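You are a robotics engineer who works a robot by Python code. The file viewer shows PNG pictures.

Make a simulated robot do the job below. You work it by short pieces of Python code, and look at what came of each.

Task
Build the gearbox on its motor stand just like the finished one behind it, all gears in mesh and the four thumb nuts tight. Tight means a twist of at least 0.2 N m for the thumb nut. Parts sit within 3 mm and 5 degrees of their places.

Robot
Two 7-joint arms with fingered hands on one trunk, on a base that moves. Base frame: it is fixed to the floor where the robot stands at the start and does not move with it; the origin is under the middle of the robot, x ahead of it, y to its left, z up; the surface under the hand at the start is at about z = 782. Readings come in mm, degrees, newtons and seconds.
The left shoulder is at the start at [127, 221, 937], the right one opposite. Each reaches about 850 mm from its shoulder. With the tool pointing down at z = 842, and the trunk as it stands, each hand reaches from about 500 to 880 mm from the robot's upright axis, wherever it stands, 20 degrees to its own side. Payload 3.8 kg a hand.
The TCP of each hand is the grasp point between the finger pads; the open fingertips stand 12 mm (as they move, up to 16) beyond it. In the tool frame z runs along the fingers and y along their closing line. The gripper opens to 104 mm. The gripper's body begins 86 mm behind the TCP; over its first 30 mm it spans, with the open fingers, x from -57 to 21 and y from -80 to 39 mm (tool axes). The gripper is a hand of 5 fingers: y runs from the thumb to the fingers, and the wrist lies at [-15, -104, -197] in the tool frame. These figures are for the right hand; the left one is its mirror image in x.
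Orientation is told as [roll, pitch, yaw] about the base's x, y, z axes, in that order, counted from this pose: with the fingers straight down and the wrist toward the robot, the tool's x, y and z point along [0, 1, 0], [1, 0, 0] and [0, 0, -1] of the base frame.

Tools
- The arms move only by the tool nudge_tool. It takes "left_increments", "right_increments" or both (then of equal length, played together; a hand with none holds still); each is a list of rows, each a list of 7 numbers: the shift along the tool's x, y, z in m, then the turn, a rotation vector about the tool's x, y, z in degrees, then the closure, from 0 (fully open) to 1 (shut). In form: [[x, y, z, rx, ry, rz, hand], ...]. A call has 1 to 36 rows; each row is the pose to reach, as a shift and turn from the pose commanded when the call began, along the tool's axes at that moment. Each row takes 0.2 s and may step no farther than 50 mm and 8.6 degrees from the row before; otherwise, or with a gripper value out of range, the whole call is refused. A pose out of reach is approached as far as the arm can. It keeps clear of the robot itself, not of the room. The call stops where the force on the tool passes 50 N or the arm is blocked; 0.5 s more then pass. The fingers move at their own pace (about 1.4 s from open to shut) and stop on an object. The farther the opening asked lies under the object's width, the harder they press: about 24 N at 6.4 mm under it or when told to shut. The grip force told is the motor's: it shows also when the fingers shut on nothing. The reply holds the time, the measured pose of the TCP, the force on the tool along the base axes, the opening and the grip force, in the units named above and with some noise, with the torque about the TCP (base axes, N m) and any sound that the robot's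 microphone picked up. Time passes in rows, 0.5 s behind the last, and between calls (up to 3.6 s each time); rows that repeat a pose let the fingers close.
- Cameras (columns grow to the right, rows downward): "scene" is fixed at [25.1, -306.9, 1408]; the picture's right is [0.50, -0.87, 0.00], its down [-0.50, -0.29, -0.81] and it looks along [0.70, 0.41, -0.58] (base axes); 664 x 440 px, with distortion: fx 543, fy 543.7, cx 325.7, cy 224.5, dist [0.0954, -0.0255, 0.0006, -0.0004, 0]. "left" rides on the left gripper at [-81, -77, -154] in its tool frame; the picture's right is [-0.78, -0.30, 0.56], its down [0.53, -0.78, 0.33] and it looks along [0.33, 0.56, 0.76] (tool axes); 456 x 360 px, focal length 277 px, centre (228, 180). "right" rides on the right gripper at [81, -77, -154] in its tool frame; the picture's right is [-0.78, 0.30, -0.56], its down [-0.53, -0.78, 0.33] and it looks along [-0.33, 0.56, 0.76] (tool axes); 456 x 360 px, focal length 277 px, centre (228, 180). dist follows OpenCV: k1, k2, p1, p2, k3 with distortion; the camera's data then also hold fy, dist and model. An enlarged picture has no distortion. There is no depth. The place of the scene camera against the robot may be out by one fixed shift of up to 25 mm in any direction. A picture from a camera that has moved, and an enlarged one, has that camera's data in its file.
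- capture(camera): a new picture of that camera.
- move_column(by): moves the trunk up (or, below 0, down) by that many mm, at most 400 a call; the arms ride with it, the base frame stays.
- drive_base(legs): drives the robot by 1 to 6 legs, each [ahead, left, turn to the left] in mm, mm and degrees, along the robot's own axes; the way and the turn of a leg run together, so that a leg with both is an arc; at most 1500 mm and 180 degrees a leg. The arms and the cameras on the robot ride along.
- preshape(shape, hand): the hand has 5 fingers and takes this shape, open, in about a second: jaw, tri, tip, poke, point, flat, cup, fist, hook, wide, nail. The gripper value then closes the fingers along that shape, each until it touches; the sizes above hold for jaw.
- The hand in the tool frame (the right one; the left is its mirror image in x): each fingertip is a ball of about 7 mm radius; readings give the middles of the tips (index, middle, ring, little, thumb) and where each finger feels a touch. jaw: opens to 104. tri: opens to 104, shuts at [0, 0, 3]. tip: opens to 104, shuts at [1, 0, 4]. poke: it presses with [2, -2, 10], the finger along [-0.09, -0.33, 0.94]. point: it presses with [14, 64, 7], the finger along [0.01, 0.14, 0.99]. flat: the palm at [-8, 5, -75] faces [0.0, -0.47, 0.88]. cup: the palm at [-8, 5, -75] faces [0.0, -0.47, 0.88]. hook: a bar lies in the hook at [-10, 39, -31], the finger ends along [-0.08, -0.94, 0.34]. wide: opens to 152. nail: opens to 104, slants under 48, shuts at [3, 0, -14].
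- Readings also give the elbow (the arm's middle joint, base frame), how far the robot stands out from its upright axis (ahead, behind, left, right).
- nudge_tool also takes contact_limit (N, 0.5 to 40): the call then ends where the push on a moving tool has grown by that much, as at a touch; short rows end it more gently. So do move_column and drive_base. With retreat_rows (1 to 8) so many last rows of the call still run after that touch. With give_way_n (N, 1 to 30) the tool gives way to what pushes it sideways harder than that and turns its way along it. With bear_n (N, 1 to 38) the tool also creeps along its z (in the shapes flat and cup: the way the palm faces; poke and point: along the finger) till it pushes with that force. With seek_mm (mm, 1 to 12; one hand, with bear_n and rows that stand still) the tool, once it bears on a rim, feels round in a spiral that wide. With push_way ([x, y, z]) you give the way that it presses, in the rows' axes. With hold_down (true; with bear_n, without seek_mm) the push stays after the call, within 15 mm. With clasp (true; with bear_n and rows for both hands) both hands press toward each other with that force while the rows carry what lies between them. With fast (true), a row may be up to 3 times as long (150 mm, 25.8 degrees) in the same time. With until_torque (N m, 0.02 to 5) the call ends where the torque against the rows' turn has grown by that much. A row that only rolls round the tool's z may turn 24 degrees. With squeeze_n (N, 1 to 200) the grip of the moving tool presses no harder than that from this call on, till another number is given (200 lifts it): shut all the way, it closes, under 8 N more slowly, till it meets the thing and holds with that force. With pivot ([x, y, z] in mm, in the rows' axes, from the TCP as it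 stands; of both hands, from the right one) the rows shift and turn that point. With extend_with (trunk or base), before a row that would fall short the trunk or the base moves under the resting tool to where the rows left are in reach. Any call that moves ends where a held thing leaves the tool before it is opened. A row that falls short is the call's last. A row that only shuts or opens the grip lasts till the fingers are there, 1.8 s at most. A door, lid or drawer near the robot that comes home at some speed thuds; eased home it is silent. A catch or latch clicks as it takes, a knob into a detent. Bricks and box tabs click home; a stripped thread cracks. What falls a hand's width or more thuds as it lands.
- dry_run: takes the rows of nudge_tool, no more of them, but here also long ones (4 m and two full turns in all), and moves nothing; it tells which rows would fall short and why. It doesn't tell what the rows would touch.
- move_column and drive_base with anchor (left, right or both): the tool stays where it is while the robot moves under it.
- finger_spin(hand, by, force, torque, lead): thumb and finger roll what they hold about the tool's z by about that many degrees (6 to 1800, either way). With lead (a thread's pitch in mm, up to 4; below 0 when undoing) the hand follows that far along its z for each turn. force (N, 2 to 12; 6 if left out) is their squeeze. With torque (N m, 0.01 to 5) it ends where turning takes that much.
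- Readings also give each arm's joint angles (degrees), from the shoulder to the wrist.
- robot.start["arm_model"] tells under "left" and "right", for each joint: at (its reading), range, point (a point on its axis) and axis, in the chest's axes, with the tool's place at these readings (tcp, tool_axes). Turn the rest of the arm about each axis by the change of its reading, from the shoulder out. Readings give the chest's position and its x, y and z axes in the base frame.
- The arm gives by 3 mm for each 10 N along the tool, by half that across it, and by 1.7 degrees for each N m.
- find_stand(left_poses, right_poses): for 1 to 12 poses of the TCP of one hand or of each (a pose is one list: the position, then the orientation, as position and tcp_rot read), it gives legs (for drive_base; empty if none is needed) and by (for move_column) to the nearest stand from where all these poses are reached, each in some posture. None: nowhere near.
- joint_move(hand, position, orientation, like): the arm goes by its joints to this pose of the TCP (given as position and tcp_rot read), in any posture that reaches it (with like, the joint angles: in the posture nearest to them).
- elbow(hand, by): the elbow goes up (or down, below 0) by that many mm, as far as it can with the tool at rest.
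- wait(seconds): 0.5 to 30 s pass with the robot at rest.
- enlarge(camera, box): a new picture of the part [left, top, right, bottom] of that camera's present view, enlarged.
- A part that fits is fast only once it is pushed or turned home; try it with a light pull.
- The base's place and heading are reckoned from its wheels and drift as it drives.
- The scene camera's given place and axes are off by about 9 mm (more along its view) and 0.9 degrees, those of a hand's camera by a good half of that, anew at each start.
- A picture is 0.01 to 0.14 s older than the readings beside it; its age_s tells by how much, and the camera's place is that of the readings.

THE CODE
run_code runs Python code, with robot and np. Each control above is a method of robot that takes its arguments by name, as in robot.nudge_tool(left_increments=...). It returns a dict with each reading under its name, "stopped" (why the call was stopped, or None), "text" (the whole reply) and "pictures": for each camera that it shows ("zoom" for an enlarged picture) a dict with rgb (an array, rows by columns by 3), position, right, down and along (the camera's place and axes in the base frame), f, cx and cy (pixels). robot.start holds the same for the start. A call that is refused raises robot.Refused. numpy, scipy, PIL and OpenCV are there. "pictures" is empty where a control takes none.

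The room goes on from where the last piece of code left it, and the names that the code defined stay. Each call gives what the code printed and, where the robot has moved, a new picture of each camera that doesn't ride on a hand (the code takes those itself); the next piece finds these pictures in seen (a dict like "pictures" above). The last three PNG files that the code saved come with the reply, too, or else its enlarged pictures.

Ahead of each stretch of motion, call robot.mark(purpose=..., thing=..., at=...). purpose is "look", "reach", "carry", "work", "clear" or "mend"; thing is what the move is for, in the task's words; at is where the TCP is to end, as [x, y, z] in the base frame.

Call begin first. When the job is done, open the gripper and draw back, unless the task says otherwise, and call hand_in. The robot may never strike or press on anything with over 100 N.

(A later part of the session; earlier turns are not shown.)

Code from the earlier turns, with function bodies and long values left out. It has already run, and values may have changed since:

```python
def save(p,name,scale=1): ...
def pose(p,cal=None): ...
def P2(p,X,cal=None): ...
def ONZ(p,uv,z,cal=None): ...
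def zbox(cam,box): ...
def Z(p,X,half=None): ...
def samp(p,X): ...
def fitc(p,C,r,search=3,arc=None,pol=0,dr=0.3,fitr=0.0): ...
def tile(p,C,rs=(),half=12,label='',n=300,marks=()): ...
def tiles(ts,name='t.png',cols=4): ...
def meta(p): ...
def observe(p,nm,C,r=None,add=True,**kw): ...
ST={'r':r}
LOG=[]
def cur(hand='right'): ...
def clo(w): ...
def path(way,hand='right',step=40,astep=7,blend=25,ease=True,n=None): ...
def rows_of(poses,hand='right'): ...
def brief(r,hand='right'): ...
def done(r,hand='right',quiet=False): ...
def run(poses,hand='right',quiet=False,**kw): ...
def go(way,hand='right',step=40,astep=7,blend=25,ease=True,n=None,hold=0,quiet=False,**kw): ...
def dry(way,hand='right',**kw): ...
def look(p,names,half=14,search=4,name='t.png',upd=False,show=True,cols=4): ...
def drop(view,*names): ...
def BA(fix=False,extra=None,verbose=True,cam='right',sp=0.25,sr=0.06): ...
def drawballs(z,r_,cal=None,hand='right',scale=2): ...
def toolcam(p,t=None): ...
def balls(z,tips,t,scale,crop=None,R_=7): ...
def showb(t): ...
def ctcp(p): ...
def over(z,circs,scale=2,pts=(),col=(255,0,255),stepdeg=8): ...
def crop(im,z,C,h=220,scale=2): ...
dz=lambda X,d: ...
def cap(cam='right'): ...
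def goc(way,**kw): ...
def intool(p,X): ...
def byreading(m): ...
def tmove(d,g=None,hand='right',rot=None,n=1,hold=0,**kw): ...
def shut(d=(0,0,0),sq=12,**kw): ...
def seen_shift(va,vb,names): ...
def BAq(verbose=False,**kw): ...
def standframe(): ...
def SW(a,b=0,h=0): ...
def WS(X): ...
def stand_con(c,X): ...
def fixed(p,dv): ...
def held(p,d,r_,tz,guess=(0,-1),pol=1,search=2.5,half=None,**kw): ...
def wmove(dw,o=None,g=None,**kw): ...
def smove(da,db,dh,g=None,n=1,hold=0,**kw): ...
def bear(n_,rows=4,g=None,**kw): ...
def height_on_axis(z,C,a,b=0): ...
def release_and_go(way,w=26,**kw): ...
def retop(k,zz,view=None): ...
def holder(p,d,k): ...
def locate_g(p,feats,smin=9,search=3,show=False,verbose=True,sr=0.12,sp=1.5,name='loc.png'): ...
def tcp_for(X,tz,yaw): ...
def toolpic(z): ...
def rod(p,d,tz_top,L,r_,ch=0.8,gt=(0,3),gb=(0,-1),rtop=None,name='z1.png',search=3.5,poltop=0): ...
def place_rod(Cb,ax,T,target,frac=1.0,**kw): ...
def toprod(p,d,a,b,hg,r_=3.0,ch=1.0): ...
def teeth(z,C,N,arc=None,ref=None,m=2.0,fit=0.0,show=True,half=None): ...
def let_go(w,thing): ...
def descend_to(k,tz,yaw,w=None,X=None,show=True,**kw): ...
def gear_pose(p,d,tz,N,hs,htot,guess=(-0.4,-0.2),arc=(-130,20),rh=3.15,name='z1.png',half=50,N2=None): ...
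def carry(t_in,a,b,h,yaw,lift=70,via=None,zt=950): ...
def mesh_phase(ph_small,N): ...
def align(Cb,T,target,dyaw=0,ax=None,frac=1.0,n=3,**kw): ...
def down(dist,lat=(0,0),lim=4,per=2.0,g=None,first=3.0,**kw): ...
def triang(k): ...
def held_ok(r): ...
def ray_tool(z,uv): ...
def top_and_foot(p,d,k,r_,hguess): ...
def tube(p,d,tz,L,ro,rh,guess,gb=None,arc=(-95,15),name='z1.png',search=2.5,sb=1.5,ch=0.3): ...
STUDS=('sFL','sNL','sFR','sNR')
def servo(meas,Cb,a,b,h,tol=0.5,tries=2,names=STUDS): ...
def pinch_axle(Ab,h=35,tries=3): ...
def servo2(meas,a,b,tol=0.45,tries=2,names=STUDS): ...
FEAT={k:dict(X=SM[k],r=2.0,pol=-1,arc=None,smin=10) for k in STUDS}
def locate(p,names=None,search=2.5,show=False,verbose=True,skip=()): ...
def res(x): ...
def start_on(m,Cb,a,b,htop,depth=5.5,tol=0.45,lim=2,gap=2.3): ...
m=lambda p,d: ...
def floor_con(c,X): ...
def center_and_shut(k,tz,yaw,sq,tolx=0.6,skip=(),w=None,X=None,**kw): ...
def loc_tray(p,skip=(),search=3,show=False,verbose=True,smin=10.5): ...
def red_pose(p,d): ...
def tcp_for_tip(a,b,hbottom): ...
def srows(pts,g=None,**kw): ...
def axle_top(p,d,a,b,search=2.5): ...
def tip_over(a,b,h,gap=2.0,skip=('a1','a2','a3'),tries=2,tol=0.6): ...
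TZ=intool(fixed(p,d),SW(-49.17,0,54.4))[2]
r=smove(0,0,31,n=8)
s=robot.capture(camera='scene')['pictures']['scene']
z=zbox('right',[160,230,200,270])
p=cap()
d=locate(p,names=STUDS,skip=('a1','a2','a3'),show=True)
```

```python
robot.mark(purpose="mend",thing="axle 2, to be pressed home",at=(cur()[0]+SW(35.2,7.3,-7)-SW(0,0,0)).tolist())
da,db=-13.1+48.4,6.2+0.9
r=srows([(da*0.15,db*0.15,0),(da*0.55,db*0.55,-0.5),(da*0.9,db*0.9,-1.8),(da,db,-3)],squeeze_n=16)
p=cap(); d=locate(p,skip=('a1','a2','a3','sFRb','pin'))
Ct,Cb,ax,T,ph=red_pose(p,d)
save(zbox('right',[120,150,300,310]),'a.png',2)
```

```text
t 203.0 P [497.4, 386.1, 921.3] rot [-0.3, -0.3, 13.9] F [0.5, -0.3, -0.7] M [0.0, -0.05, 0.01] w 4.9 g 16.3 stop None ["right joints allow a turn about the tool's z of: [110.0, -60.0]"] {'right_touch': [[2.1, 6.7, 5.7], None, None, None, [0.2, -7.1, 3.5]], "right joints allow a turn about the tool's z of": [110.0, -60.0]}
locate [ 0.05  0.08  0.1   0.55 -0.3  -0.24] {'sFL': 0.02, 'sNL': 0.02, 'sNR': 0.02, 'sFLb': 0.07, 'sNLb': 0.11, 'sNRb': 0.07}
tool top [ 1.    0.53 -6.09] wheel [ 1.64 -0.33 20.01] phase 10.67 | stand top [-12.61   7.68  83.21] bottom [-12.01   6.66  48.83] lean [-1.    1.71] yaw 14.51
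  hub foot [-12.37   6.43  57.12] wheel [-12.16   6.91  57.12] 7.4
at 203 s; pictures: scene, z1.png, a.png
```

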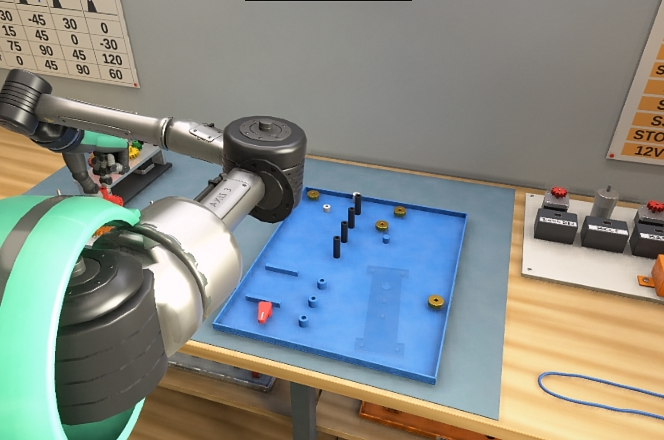

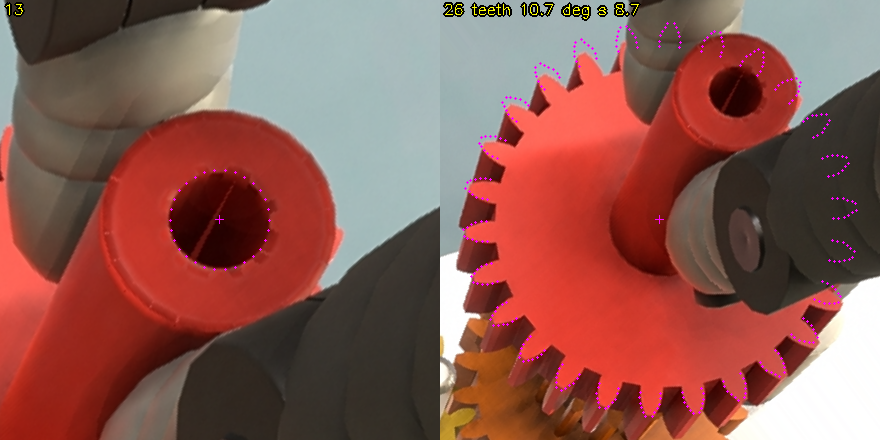

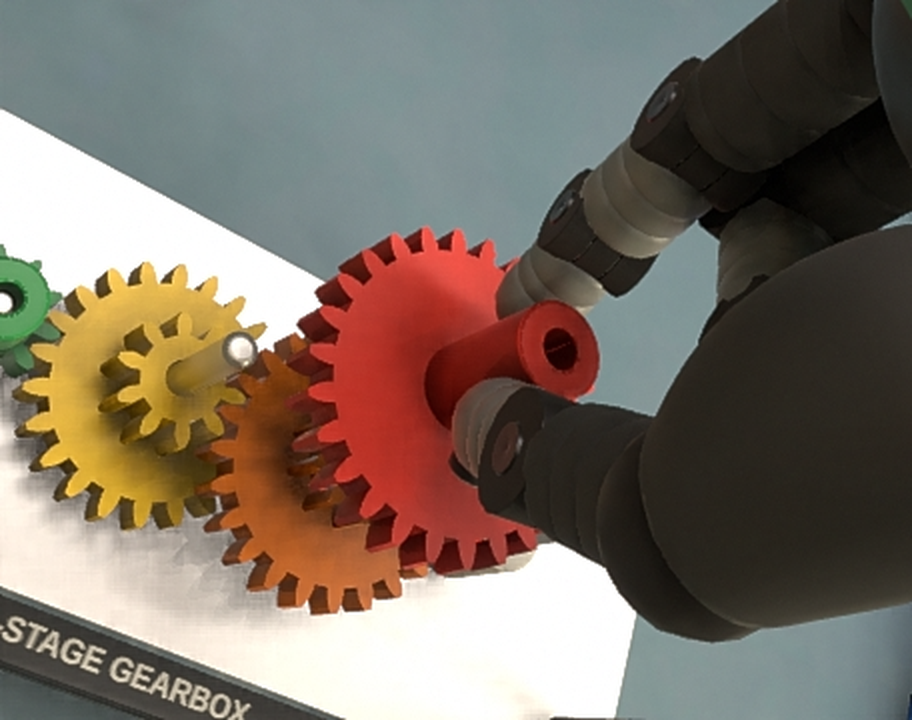

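```python
r=down(8,(0,0),lim=4.5,per=1.0,first=8)
print([l for l in r['text'].split('\n') if 'heard' in l or 'stop' in l])
p=cap(); d=locate(p,skip=('a1','a2','a3','sFRb','pin'))
Ct,Cb,ax,T,ph=red_pose(p,d)
```

```text
t 205.3 P [499.9, 386.7, 917.6] rot [-0.3, -0.4, 14.0] F [2.0, 0.1, 2.1] M [-0.02, 0.0, -0.01] w 4.9 g 16.1 stop stopped in row 8 (right hand): the force on the tool changed by as much as was asked; the commanded pose now lies on the row's line, as far along as the tool got ["right joints allow a turn about the tool's z of: [110.0, -60.0]", "stopped in row 8 (right hand): the force on the tool changed by as much as was asked; the commanded pose now lies on the row's line, as far along as the tool got"] {'right_touch': [[2.1, 7.4, 5.0], None, None, None, [1.2, -6.7, 3.1]], "right joints allow a turn about the tool's z of": [110.0, -60.0]}
["stopped in row 8 (right hand): the force on the tool changed by as much as was asked; the commanded pose now lies on the row's line, as far along as the tool got"]
locate [0.03 0.08 0.13 1.21 0.58 1.  ] {'sFL': 0.02, 'sNL': 0.02, 'sNR': 0.02, 'sFLb': 0.05, 'sNLb': 0.11, 'sNRb': 0.07}
tool top [ 0.91  0.9  -6.08] wheel [ 1.4  -0.21 20.01] phase 11.25 | stand top [-12.64   9.86  79.06] bottom [-12.17   8.55  44.68] lean [-0.78  2.17] yaw 14.51
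  hub foot [-12.55   8.41  52.98] wheel [-12.28   8.87  52.98] 8.1
at 205 s; pictures: scene, z1.png
```

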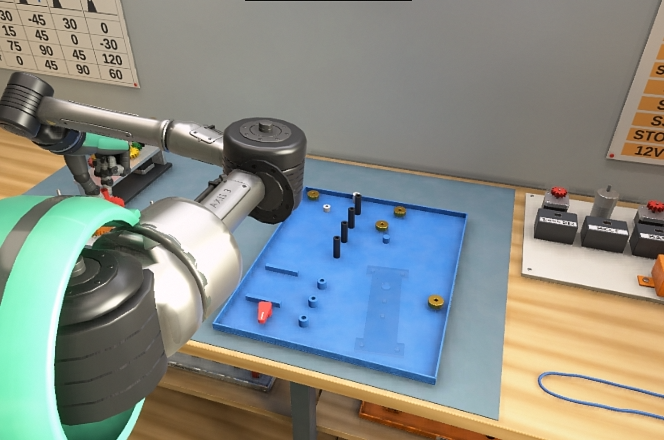

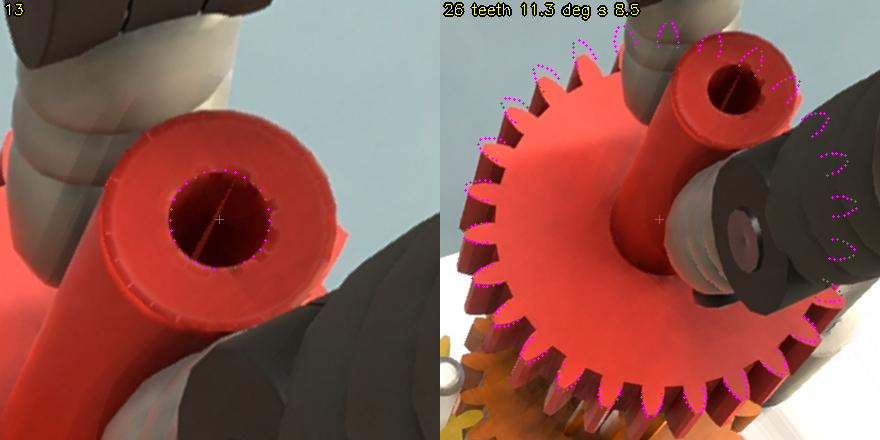

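```python
for i,l in enumerate(LOG):
    if 'heard' in l.get('text',''):
        h=[x for x in l['text'].split('\n') if 'heard' in x or 'stopped' in x]
        print(i,l['clock'],'P',l['right_position'],'F',l['right_force'],'w',l['right_gripper_width'],'g',l['right_gripper_force'],[x[:70] for x in h])
        k=LOG[i-1]; print('     prev',k['clock'],k['right_position'],k['right_force'])
print(ST['r']['text'])
save(zbox('right',[120,150,300,310]),'a.png',2)
```

```text
9 25.9 P [471.8, 447.5, 861.7] F [-0.4, 0.3, 9.8] w 5.7 g 18.0 ['heard: snap']
     prev 24.9 [472.8, 447.6, 863.3] [-0.1, -1.2, 2.7]
18 45.4 P [479.3, 417.4, 866.9] F [1.2, -0.4, 0.7] w 2.0 g 9.6 ['heard: snap', 'stopped in row 13 (right hand): the force on the tool changed by as mu']
     prev 42.1 [479.0, 416.1, 880.7] [-0.5, -0.1, -0.1]
26 63.2 P [482.5, 415.7, 864.2] F [1.0, 0.1, 3.9] w 17.3 g 12.0 ['heard: pop']
     prev 58.4 [483.5, 416.6, 909.6] [0.1, 0.1, -0.2]
37 78.8 P [480.5, 413.8, 880.3] F [1.3, -1.6, 3.0] w 1.7 g 12.6 ['heard: snap']
     prev 76.3 [481.1, 414.1, 889.1] [0.4, 0.3, 0.1]
44 95.1 P [494.6, 378.0, 864.2] F [2.0, -3.6, 0.4] w 2.4 g 13.9 ['heard: snap', 'stopped in row 13 (right hand): the force on the tool changed by as mu']
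     prev 91.7 [491.1, 378.8, 879.4] [-0.6, 0.0, 1.1]
53 114.2 P [494.2, 384.8, 861.7] F [0.3, -0.1, -0.5] w 8.7 g 4.8 ['heard: pop']
     prev 110.1 [494.6, 383.3, 902.6] [-0.1, 0.3, 0.1]
60 121.5 P [491.2, 382.3, 882.6] F [0.7, -0.8, 2.4] w 0.2 g 9.8 ['heard: snap', 'stopped in row 6 (right hand): the force on the tool changed by as muc']
     prev 119.8 [491.6, 384.7, 883.1] [0.1, 0.3, 0.9]
74 149.4 P [503.0, 349.8, 869.0] F [-0.4, -0.1, 1.4] w 0.0 g 9.0 ['heard: snap', 'stopped in row 13 (right hand): the force on the tool changed by as mu']
     prev 146.3 [502.7, 347.5, 881.4] [-0.3, 0.3, -0.4]
98 191.2 P [480.9, 366.6, 892.9] F [0.4, 0.2, -0.6] w 24.6 g 0.0 ['heard: pop']
     prev 189.3 [476.0, 362.3, 894.6] [0.0, 0.4, -1.7]
102 195.8 P [473.4, 379.7, 899.7] F [-1.2, -1.0, 1.2] w 24.6 g 0.1 ['heard: pop', 'stopped in row 8 (right hand): the force on the tool changed by as muc']
     prev 193.7 [471.6, 379.3, 904.2] [0.4, 0.0, -0.2]
clock: 205.3
left_position: [291.2, 617.0, 1041.0]
left_tcp_rot: [0.0, 0.0, 27.8]
left_force: [0.6, -0.9, -0.1]
left_moment: [0.0, -0.01, 0.03]
left_gripper_width: 103.9
left_gripper_force: 0.1
left_shape: jaw
left_fingertips: [[-6.2, 57.8, 2.6], [11.4, 58.9, 3.8], [28.0, 60.3, -0.7], [43.0, 56.9, -19.5], [-0.2, -60.1, 1.7]]
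left_joint angles: [91.3, 82.2, -55.7, 125.3, 78.5, -83.8, 42.0]
left_elbow: [-106.8, 646.2, 1114.7]
right_position: [499.9, 386.7, 917.6]
right_tcp_rot: [-0.3, -0.4, 14.0]
right_force: [2.0, 0.1, 2.1]
right_moment: [-0.02, 0.0, -0.01]
right_gripper_width: 4.9
right_gripper_force: 16.1
right_shape: tip
right_fingertips: [[2.6, 12.1, 4.9], [-7.5, -2.4, -59.6], [-24.5, -4.3, -66.3], [-36.7, -6.4, -70.6], [1.2, -11.1, 2.9]]
right_touch: [[2.1, 7.4, 5.0], -, -, -, [1.2, -6.7, 3.1]]
right_joint angles: [95.8, 22.9, -83.9, 101.4, -131.1, 95.4, -91.9]
right_elbow: [461.0, 25.0, 1089.7]
right joints allow a turn about the tool's z of: [110.0, -60.0]
trunk travel left (down, up): [-190.0, 266.0]
robot x, y, heading: [16.9, 137.6, 27.9]
stands out: [587.0, 385.0, 577.0, 368.0]
chest position: [35.7, 148.0, 1115.6]
chest axes: [[0.8701, 0.4568, -0.185], [-0.4649, 0.8854, -0.0001], [0.1637, 0.086, 0.9827]]
stopped in row 8 (right hand): the force on the tool changed by as much as was asked; the commanded pose now lies on the row's line, as far along as the tool got
at 205 s; pictures: a.png
```

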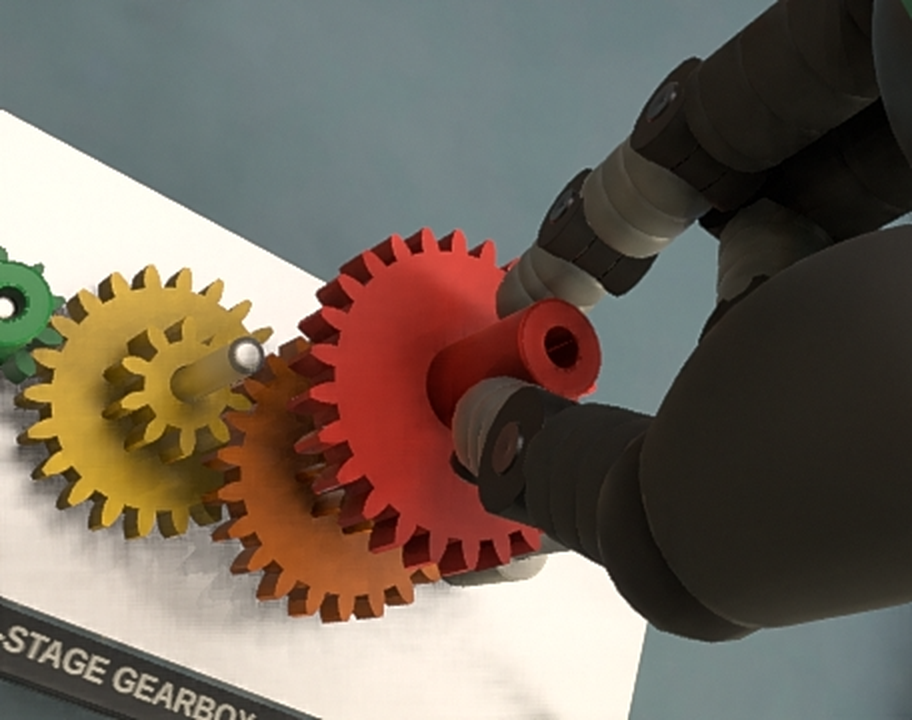

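```python
r=bear(7,rows=5)
print([l for l in r['text'].split('\n') if 'heard' in l or 'stop' in l or 'mean' in l])
p=cap(); d=locate(p,skip=('a1','a2','a3','sFRb','pin'))
Ct,Cb,ax,T,ph=red_pose(p,d)
save(zbox('right',[120,150,300,310]),'a.png',2)
```

```text
t 206.6 P [499.5, 386.3, 915.6] rot [-0.4, -0.5, 14.0] F [0.9, 1.4, 5.5] M [0.01, 0.01, 0.0] w 6.1 g 16.6 stop None ["right joints allow a turn about the tool's z of: [110.0, -60.0]", 'heard: snap'] {'right_mean force': [0.78, 0.79, 4.81], 'right_touch': [[1.8, 6.4, 4.3], None, None, None, [1.1, -7.4, 2.8]], "right joints allow a turn about the tool's z of": [110.0, -60.0]}
['left_mean force: [0.24, -0.13, -0.14]', 'right_mean force: [0.78, 0.79, 4.81]', 'heard: snap']
locate [ 0.07  0.13  0.13 -0.18  0.38 -0.24] {'sFL': 0.02, 'sNL': 0.04, 'sNR': 0.01, 'sFLb': 0.07, 'sNLb': 0.14, 'sNRb': 0.1}
tool top [ 0.42  1.46 -6.08] wheel [ 1.3   0.45 20.01] phase 12.12 | stand top [-13.5   10.36  78.14] bottom [-12.46   9.32  43.77] lean [-1.73  1.74] yaw 14.47
  hub foot [-13.08   8.73  52.06] wheel [-12.71   9.57  52.06] 7.6
at 207 s; pictures: scene, z1.png, a.png
```

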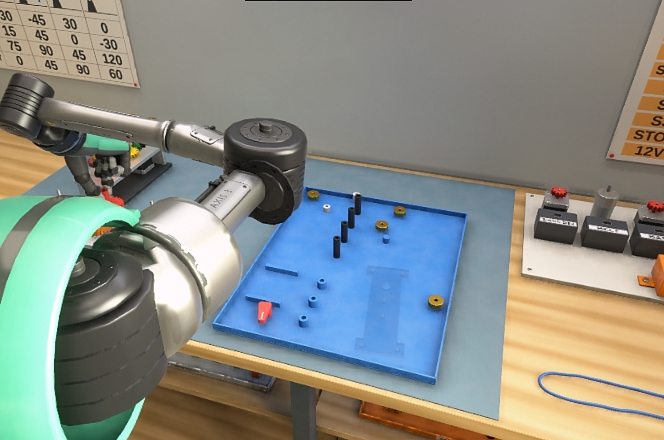

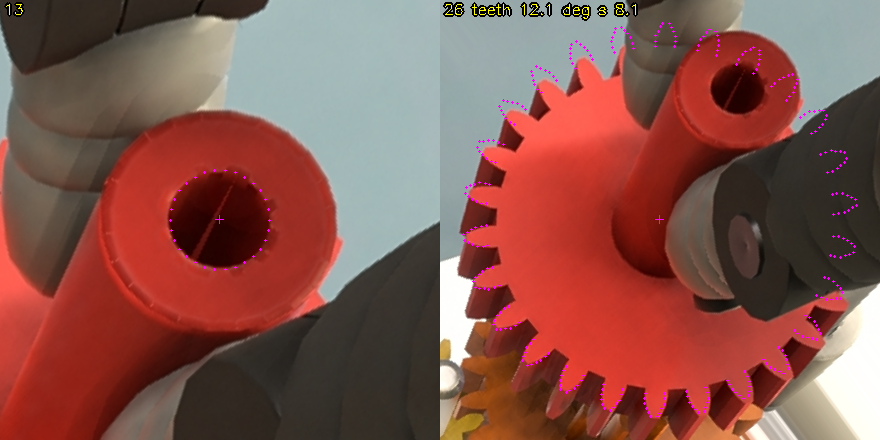

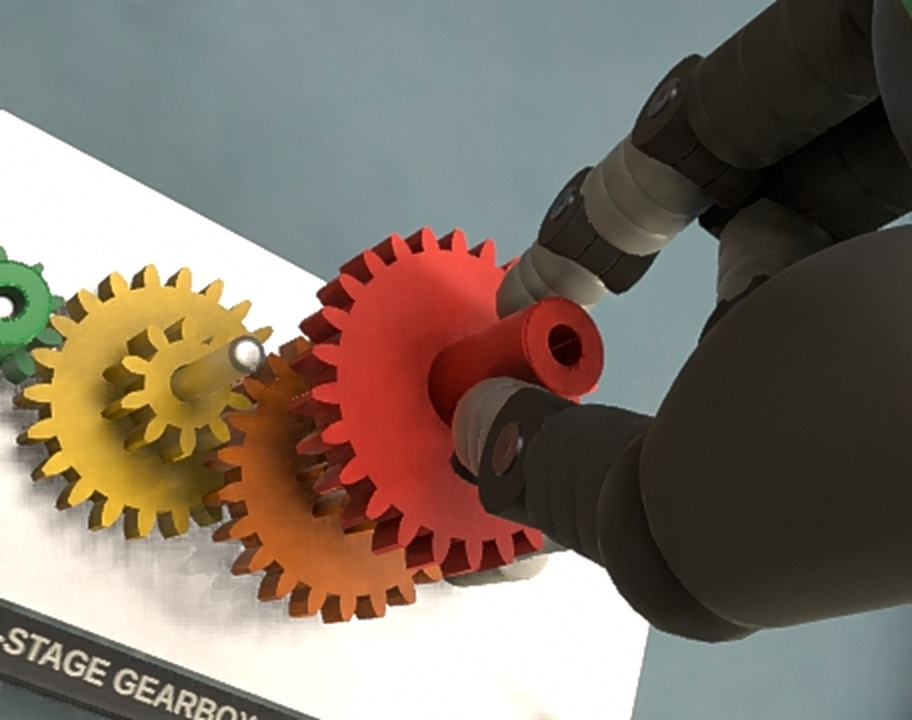

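```python
robot.mark(purpose="mend",thing="axle 3, to be pressed home",at=(cur()[0]+SW(-36.7,-3.3,0)-SW(0,0,0)).tolist())
r=srows([(0,0,2),(0,0,5),(-1,0,8.5),(-8,-0.7,9.5),(-21,-2,9),(-33,-3,7.5),(-36.7,-3.3,6.5)])
print([l for l in r['text'].split('\n') if 'heard' in l or 'stop' in l or 'mean' in l])
p=cap(); d=locate(p,skip=('a1','a2','a3','sFRb','pin'))
Ct,Cb,ax,T,ph=red_pose(p,d)
for a in (20.83,-13.17): axle_top(p,d,a,0)
save(zbox('right',[120,150,300,310]),'a.png',2)
```

```text
t 208.3 P [508.5, 349.1, 919.6] rot [-0.4, -0.4, 13.9] F [0.4, 0.5, -0.2] M [0.01, -0.03, 0.02] w 6.6 g 16.4 stop None ["right joints allow a turn about the tool's z of: [290.0, -60.0]"] {'right_touch': [[1.7, 7.7, 3.7], None, None, None, [2.2, -7.8, 3.2]], "right joints allow a turn about the tool's z of": [290.0, -60.0]}
[]
locate [-0.03  0.05  0.01  0.74  0.73 -0.67] {'sFL': 0.0, 'sFR': 0.01, 'sNR': 0.01, 'sFLb': 0.03, 'sNRb': 0.01}
tool top [ 1.04  0.07 -6.09] wheel [ 1.87 -0.75 20.  ] phase 9.52 | stand top [-50.1    5.88  81.1 ] bottom [-49.19   5.    46.73] lean [-1.51  1.46] yaw 14.54
  hub foot [-49.53   5.1   55.02] wheel [-49.41   5.21  55.02] 7.3
axle top [20.91  0.02 44.4 ] cap [20.96 -0.07 45.4 ] 10.0
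axle top [-13.13   0.01  44.4 ] cap [-12.84  -0.14  45.4 ] 9.5
at 208 s; pictures: scene, z1.png, a.png
```

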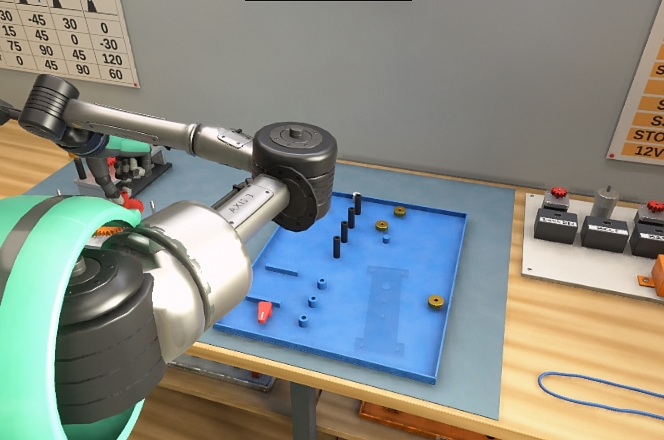

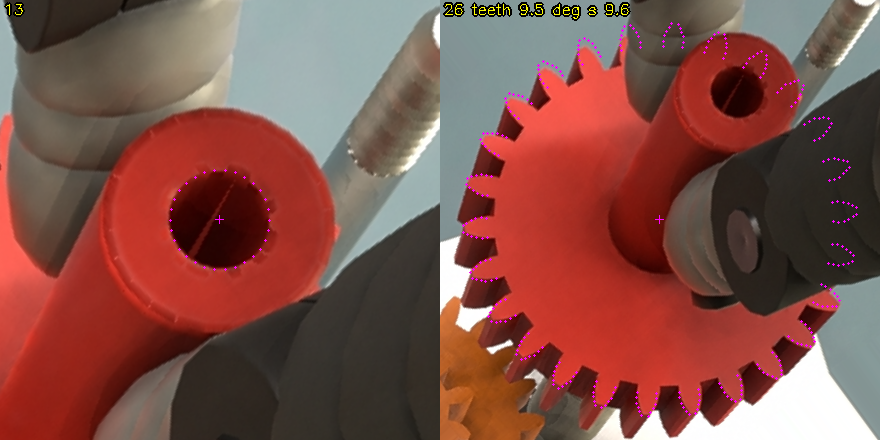

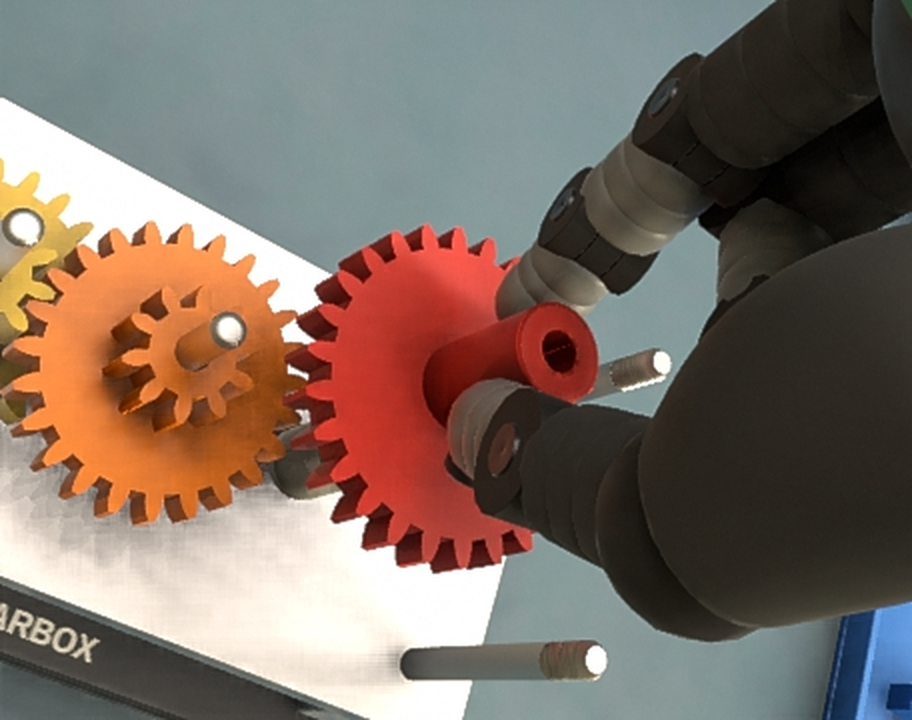

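```python
r=down(5,(0,1.2),lim=2.5,per=1.0,first=8)
print([l for l in r['text'].split('\n') if 'heard' in l or 'stop' in l or 'mean' in l])
p=cap(); d=locate(p,skip=('a1','a2','a3','sFRb','pin'))
Ct,Cb,ax,T,ph=red_pose(p,d)
if 'snap' not in r['text'] and WS(Cb)[2]>43.5:
    r=bear(7,rows=5)
    print([l for l in r['text'].split('\n') if 'heard' in l or 'stop' in l or 'mean' in l])
    p=cap(); d=locate(p,skip=('a1','a2','a3','sFRb','pin'))
    Ct,Cb,ax,T,ph=red_pose(p,d)
save(zbox('right',[120,150,300,310]),'a.png',2)
```

```text
t 209.9 P [509.1, 349.4, 918.8] rot [-0.4, -0.3, 14.0] F [0.1, 0.0, 0.6] M [-0.01, 0.01, -0.02] w 6.6 g 16.2 stop stopped in row 6 (right hand): the force on the tool changed by as much as was asked; the commanded pose now lies on the row's line, as far along as the tool got ["right joints allow a turn about the tool's z of: [280.0, -60.0]", 'heard: snap', "stopped in row 6 (right hand): the force on the tool changed by as much as was asked; the commanded pose now lies on the row's line, as far along as the tool got"] {'right_touch': [[2.3, 7.2, 3.6], None, None, None, [1.7, -6.3, 3.1]], "right joints allow a turn about the tool's z of": [280.0, -60.0]}
['heard: snap', "stopped in row 6 (right hand): the force on the tool changed by as much as was asked; the commanded pose now lies on the row's line, as far along as the tool got"]
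locate [ 0.04  0.05  0.1   0.81 -1.04  0.7 ] {'sFL': 0.01, 'sFR': 0.06, 'sNR': 0.07, 'sFLb': 0.06, 'sNRb': 0.04}
tool top [ 1.05  0.03 -6.09] wheel [ 2.03 -0.54 20.  ] phase 9.81 | stand top [-49.45   6.56  79.36] bottom [-48.43   5.92  44.99] lean [-1.69  1.06] yaw 14.51
  hub foot [-48.94   5.75  53.28] wheel [-48.68   6.07  53.28] 7.6
at 210 s; pictures: scene, z1.png, a.png
```

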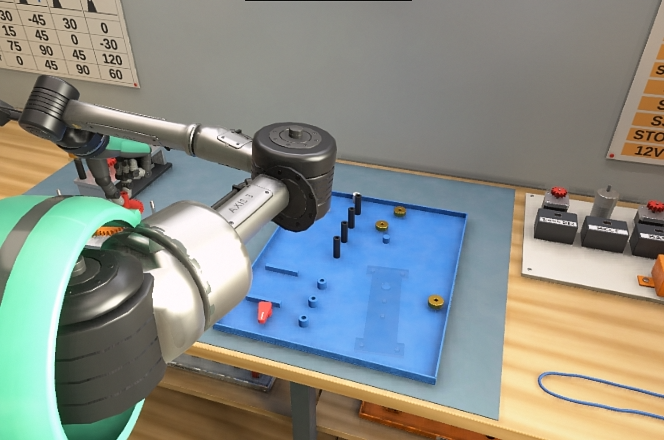

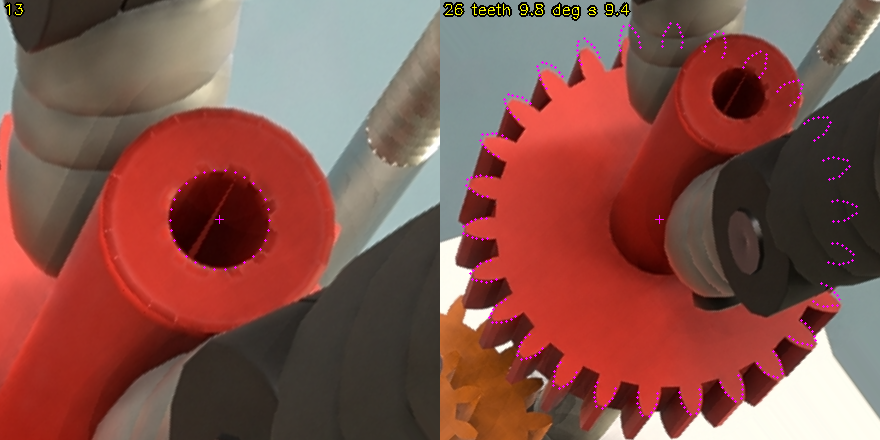

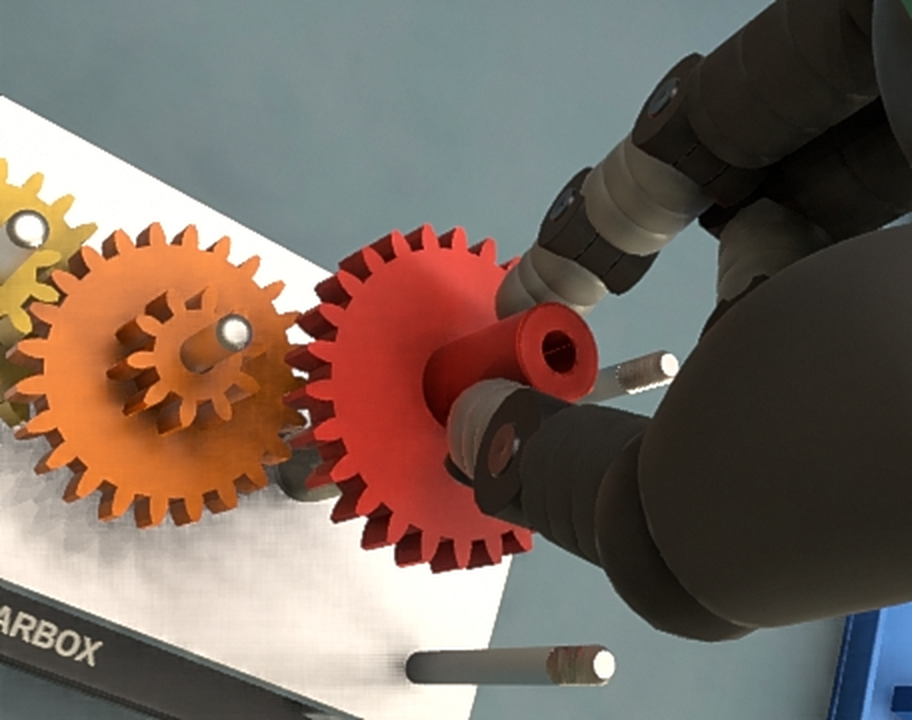

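```python
TZ=-6.4
Xo=SW(-13.17,0,28.9); z=fixed(Z(p,Xo),d); pho,c,t1=teeth(z,Xo,10,fit=0.4)
Xo2=SW(-13.17,0,18.0); z=fixed(Z(p,Xo2,half=58),d); phw,c2,t2=teeth(z,Xo2,24,fit=0.4,arc=(-110,110))
tiles([t1,t2],'t.png'); print(pho,WS(c),phw,WS(c2),'need',mesh_phase(pho,26))
robot.mark(purpose="carry",thing="red gear",at=(cur()[0]+SW(-0.7,-5.9,-8)-SW(0,0,0)).tolist())
r=srows([(0,0,2.5),(-0.2,-1.5,4.5),(-0.6,-5.0,4.8)],squeeze_n=4)
print([l for l in r['text'].split('\n') if 'heard' in l or 'stop' in l or 'mean' in l])
p=cap(); d=locate(p,skip=('a1','a3','sFRb','pin'))
Ct,Cb,ax,T,ph=red_pose(p,d)
```

```text
30.75 [-13.3   -0.25  28.9 ] 5.3125 [-13.11  -0.19  18.  ] need 5.480769230769226
t 211.0 P [504.4, 347.1, 922.6] rot [-0.4, -0.5, 14.0] F [0.5, 0.6, 0.2] M [-0.03, 0.0, 0.0] w 7.4 g 4.9 stop None ["right joints allow a turn about the tool's z of: [290.0, -60.0]"] {'right_touch': [[1.8, 6.3, 4.0], None, None, None, [0.5, -7.6, 2.9]], "right joints allow a turn about the tool's z of": [290.0, -60.0]}
[]
locate [0.03 0.07 0.08 1.13 0.52 0.06] {'sFL': 0.02, 'sFR': 0.02, 'sNR': 0.02, 'a2': 1.04, 'sFLb': 0.02, 'sNRb': 0.08}
tool top [ 0.71 -1.35 -6.4 ] wheel [ 0.96 -1.49 19.69] phase 4.33 | stand top [-51.07  -0.04  84.28] bottom [-51.02  -0.1   49.88] lean [-0.09  0.11] yaw 14.49
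  hub foot [-51.08   0.    58.18] wheel [-51.03  -0.09  58.18] 7.7
at 211 s; pictures: scene, t.png, z1.png
```

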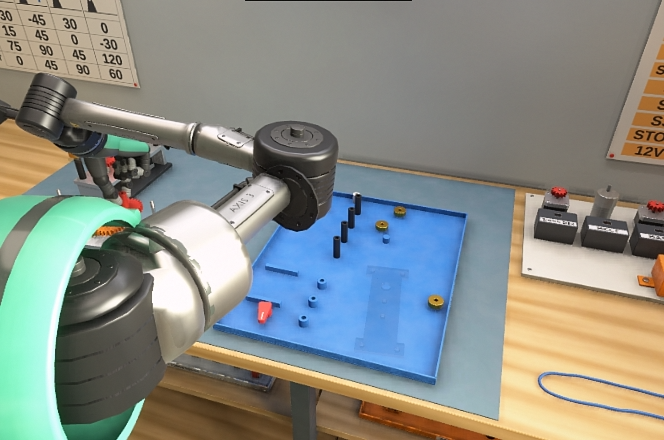

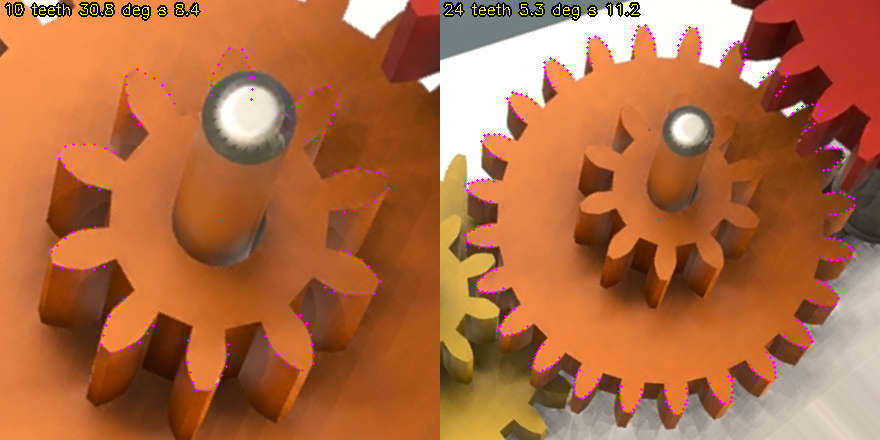

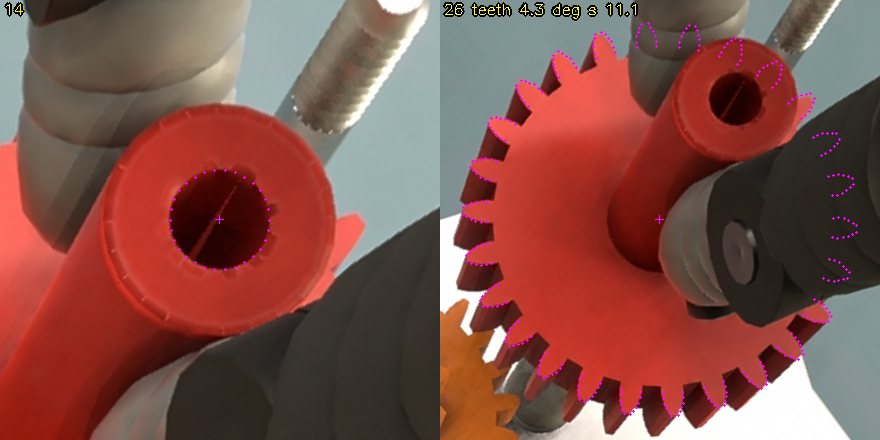

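```python
s=cap('scene')
ts=[];e={}
for k in ('sFR','sFL','sNR'):
    X=SW(*FEAT[k]['X']); z=Z(s,X); C,rr,sc=fitc(z,X,2.0,search=6,pol=-1); e[k]=(P2(z,C)-P2(z,X)); print(k,C-X,e[k],sc); ts.append(tile(z,C,[2.0],half=8,label=k))
z=Z(s,Ct); C,rr,sc=fitc(z,Ct,3.15,search=6,pol=1); print('hub',C-Ct,P2(z,C)-P2(z,Ct),sc); ts.append(tile(z,C,[3.15,7.3],half=12,label='hub'))
o=pose(p)[1]; ray=(Ct-o)/abs((Ct-o)[2]); print('per mm down',P2(z,Ct+ray)-P2(z,Ct))
tiles(ts,'t.png'); save(z,'a.png',1.5)
print(ST['r']['right_fingertips'])
```

```text
sFR [-0.73 -5.31  0.  ] [12.26  6.59] 9.144058
sFL [ 1.9  -3.69  0.  ] [14.17  0.37] 8.89282
sNR [-5.77 -0.77  0.  ] [-14.04  11.72] 6.4740677
hub [-4.61  4.81  0.  ] [-26.09   3.23] 7.500628
per mm down [3.8  2.43]
[[0.9, 11.5, 3.3], [-8.4, -3.1, -57.9], [-25.1, -3.9, -65.1], [-36.7, -6.4, -70.6], [2.0, -13.9, 3.1]]
at 211 s; pictures: t.png, a.png
```

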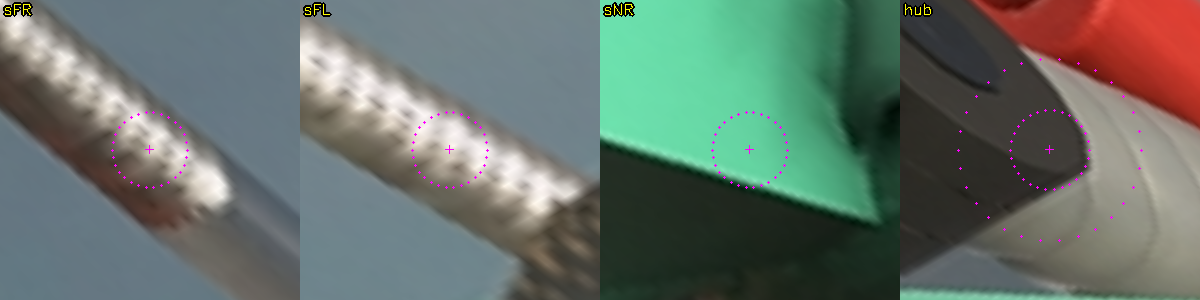

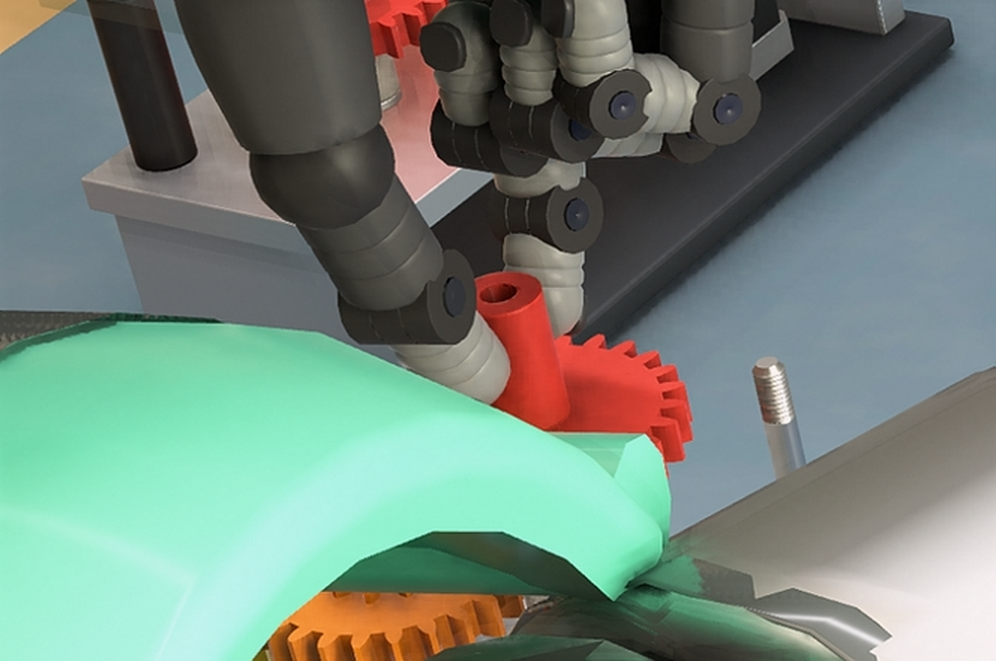

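```python
Xs=SW(*FEAT['sFR']['X'])
def scene_feat(z,uv,h,r,pol,search=2.0):
    X=ONZ(z,uv,h); C,rr,sc=fitc(z,X,r,search=search,pol=pol); return P2(z,C),C,sc
u1,C1,s1=scene_feat(z,(511.3,241.5),Xs[2],2.0,-1)
u2,C2,s2=scene_feat(z,(332,195.3),Ct[2],3.15,1)
e1=u1-P2(z,Xs); e2=u2-P2(z,Ct); g=P2(z,Ct+ray)-P2(z,Ct)
print(e1,e2,s1,s2,'diff',e2-e1,'mm down',(e2-e1)@g/(g@g),'resid px',(e2-e1)-g*((e2-e1)@g/(g@g)))
tiles([tile(z,C1,[2.0],half=8),tile(z,C2,[3.15,7.3],half=12)],'t.png')
```

```text
[  3.49 -25.46] [  5.88 -25.07] 7.9621115 10.5342865 diff [2.39 0.4 ] mm down 0.49362038840572864 resid px [ 0.51 -0.8 ]
at 211 s; pictures: t.png
```

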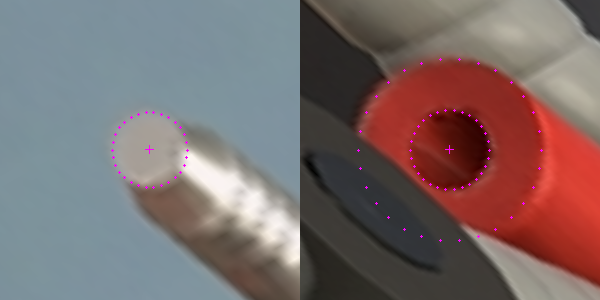

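```python
TZ=-5.9
for k in ('a1','a2','a3','pin'): FEAT.pop(k,None)
def red_pose(p,d):
    return gear_pose(p,d,TZ,26,26.1,34.4,guess=(0.5,-0.8),half=58)
Ct,Cb,ax,T,ph=red_pose(p,d)
e=np.array([-49.17,0,47.6])-WS(Cb); r=smove(0.9*e[0],0.9*e[1],e[2])
p,d,out,e=servo2(red_pose,-49.17,0,tol=0.45)
Ct,Cb,ax,T,ph=out
```

```text
tool top [ 0.42 -1.1  -5.9 ] wheel [ 0.86 -1.19 20.2 ] phase 4.33 | stand top [-51.38   0.19  83.78] bottom [-51.07   0.21  49.38] lean [-0.5  -0.02] yaw 14.49
t 211.6 P [502.3, 350.0, 920.6] rot [-0.4, -0.3, 14.1] F [-0.6, 0.0, -0.7] M [-0.01, -0.02, -0.02] w 7.0 g 4.1 stop None ["right joints allow a turn about the tool's z of: [280.0, -60.0]"] {'right_touch': [[0.5, 6.6, 4.2], None, None, None, [1.3, -8.2, 4.4]], "right joints allow a turn about the tool's z of": [280.0, -60.0]}
locate [ 0.12  0.05  0.15  0.61  0.26 -0.22] {'sFL': 0.01, 'sFR': 0.03, 'sNR': 0.02, 'sFLb': 0.05, 'sNRb': 0.17}
tool top [ 0.35 -1.46 -5.9 ] wheel [ 0.74 -1.36 20.2 ] phase 4.90 | stand top [-48.98  -0.5   82.12] bottom [-48.78  -0.28  47.73] lean [-0.33 -0.35] yaw 14.49
t 212.1 P [504.6, 349.2, 921.3] rot [-0.4, -0.3, 14.1] F [-0.9, 0.3, -0.1] M [-0.02, 0.0, 0.0] w 6.5 g 3.8 stop None ["right joints allow a turn about the tool's z of: [280.0, -60.0]"] {'right_touch': [[0.8, 5.8, 3.9], None, None, None, [0.6, -7.8, 4.5]], "right joints allow a turn about the tool's z of": [280.0, -60.0]}
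locate [ 0.03  0.04  0.08  0.98  0.   -0.08] {'sFL': 0.0, 'sFR': 0.02, 'sNR': 0.0, 'sFLb': 0.02, 'sNRb': 0.08}
tool top [ 0.26 -0.8  -5.9 ] wheel [ 0.61 -1.33 20.2 ] phase 5.48 | stand top [-50.24   0.57  82.69] bottom [-50.04   0.    48.3 ] lean [-0.33  0.95] yaw 14.51
t 212.6 P [503.9, 349.7, 921.0] rot [-0.4, -0.3, 14.1] F [0.7, 0.9, 0.5] M [0.02, 0.0, 0.0] w 6.6 g 3.9 stop None ["right joints allow a turn about the tool's z of: [280.0, -60.0]"] {'right_touch': [[1.0, 6.3, 4.7], None, None, None, [-0.3, -8.3, 3.5]], "right joints allow a turn about the tool's z of": [280.0, -60.0]}
locate [0.02 0.04 0.02 0.95 0.14 0.43] {'sFL': 0.0, 'sFR': 0.01, 'sNR': 0.01, 'sFLb': 0.02, 'sNRb': 0.05}
tool top [ 0.17 -0.78 -5.9 ] wheel [ 0.52 -1.31 20.2 ] phase 6.06 | stand top [-49.21   0.56  82.5 ] bottom [-48.99  -0.    48.1 ] lean [-0.37  0.94] yaw 14.53
left [ -0.18   0.   -48.1 ]
at 213 s; pictures: scene, z1.png
```

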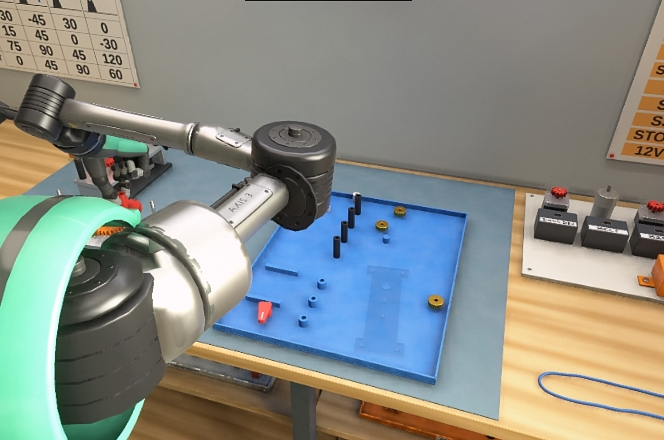

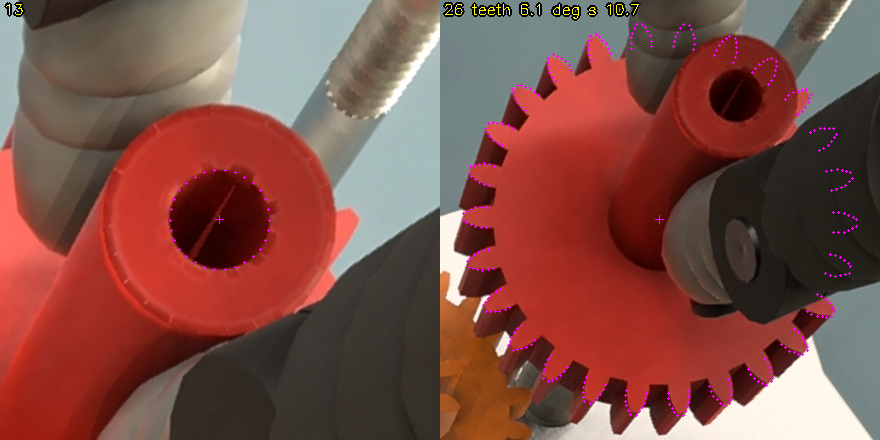

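```python
r=down(9.0,(0,0),lim=2,per=1.2,first=9)
print([l for l in r['text'].split('\n') if 'heard' in l or 'stop' in l or 'mean' in l])
p=cap(); d=locate(p,skip=('sFRb',))
Ct,Cb,ax,T,ph=red_pose(p,d)
Xo=SW(-13.17,0,28.9); z=fixed(Z(p,Xo),d); pho,c,t1=teeth(z,Xo,10,fit=0.4); print(pho,'need',mesh_phase(pho,26))
save(zbox('right',[120,150,300,310]),'a.png',2)
```

```text
t 214.7 P [503.5, 350.5, 911.6] rot [-0.4, -0.3, 14.1] F [-0.1, 0.2, -0.1] M [-0.04, 0.03, -0.04] w 6.5 g 3.9 stop None ["right joints allow a turn about the tool's z of: [290.0, -60.0]"] {'right_touch': [[1.1, 6.3, 4.3], None, None, None, [-0.2, -7.8, 3.3]], "right joints allow a turn about the tool's z of": [290.0, -60.0]}
[]
locate [ 0.04 -0.04  0.1  -0.22 -0.1   0.21] {'sFL': 0.01, 'sNR': 0.02, 'sFLb': 0.05, 'sNRb': 0.07}
tool top [-0.44 -0.55 -5.89] wheel [-0.05 -1.27 20.2 ] phase 10.67 | stand top [-49.24   0.65  73.43] bottom [-48.97  -0.17  39.04] lean [-0.46  1.37] yaw 14.49
30.75 need 5.480769230769226
at 215 s; pictures: scene, z1.png, a.png
```

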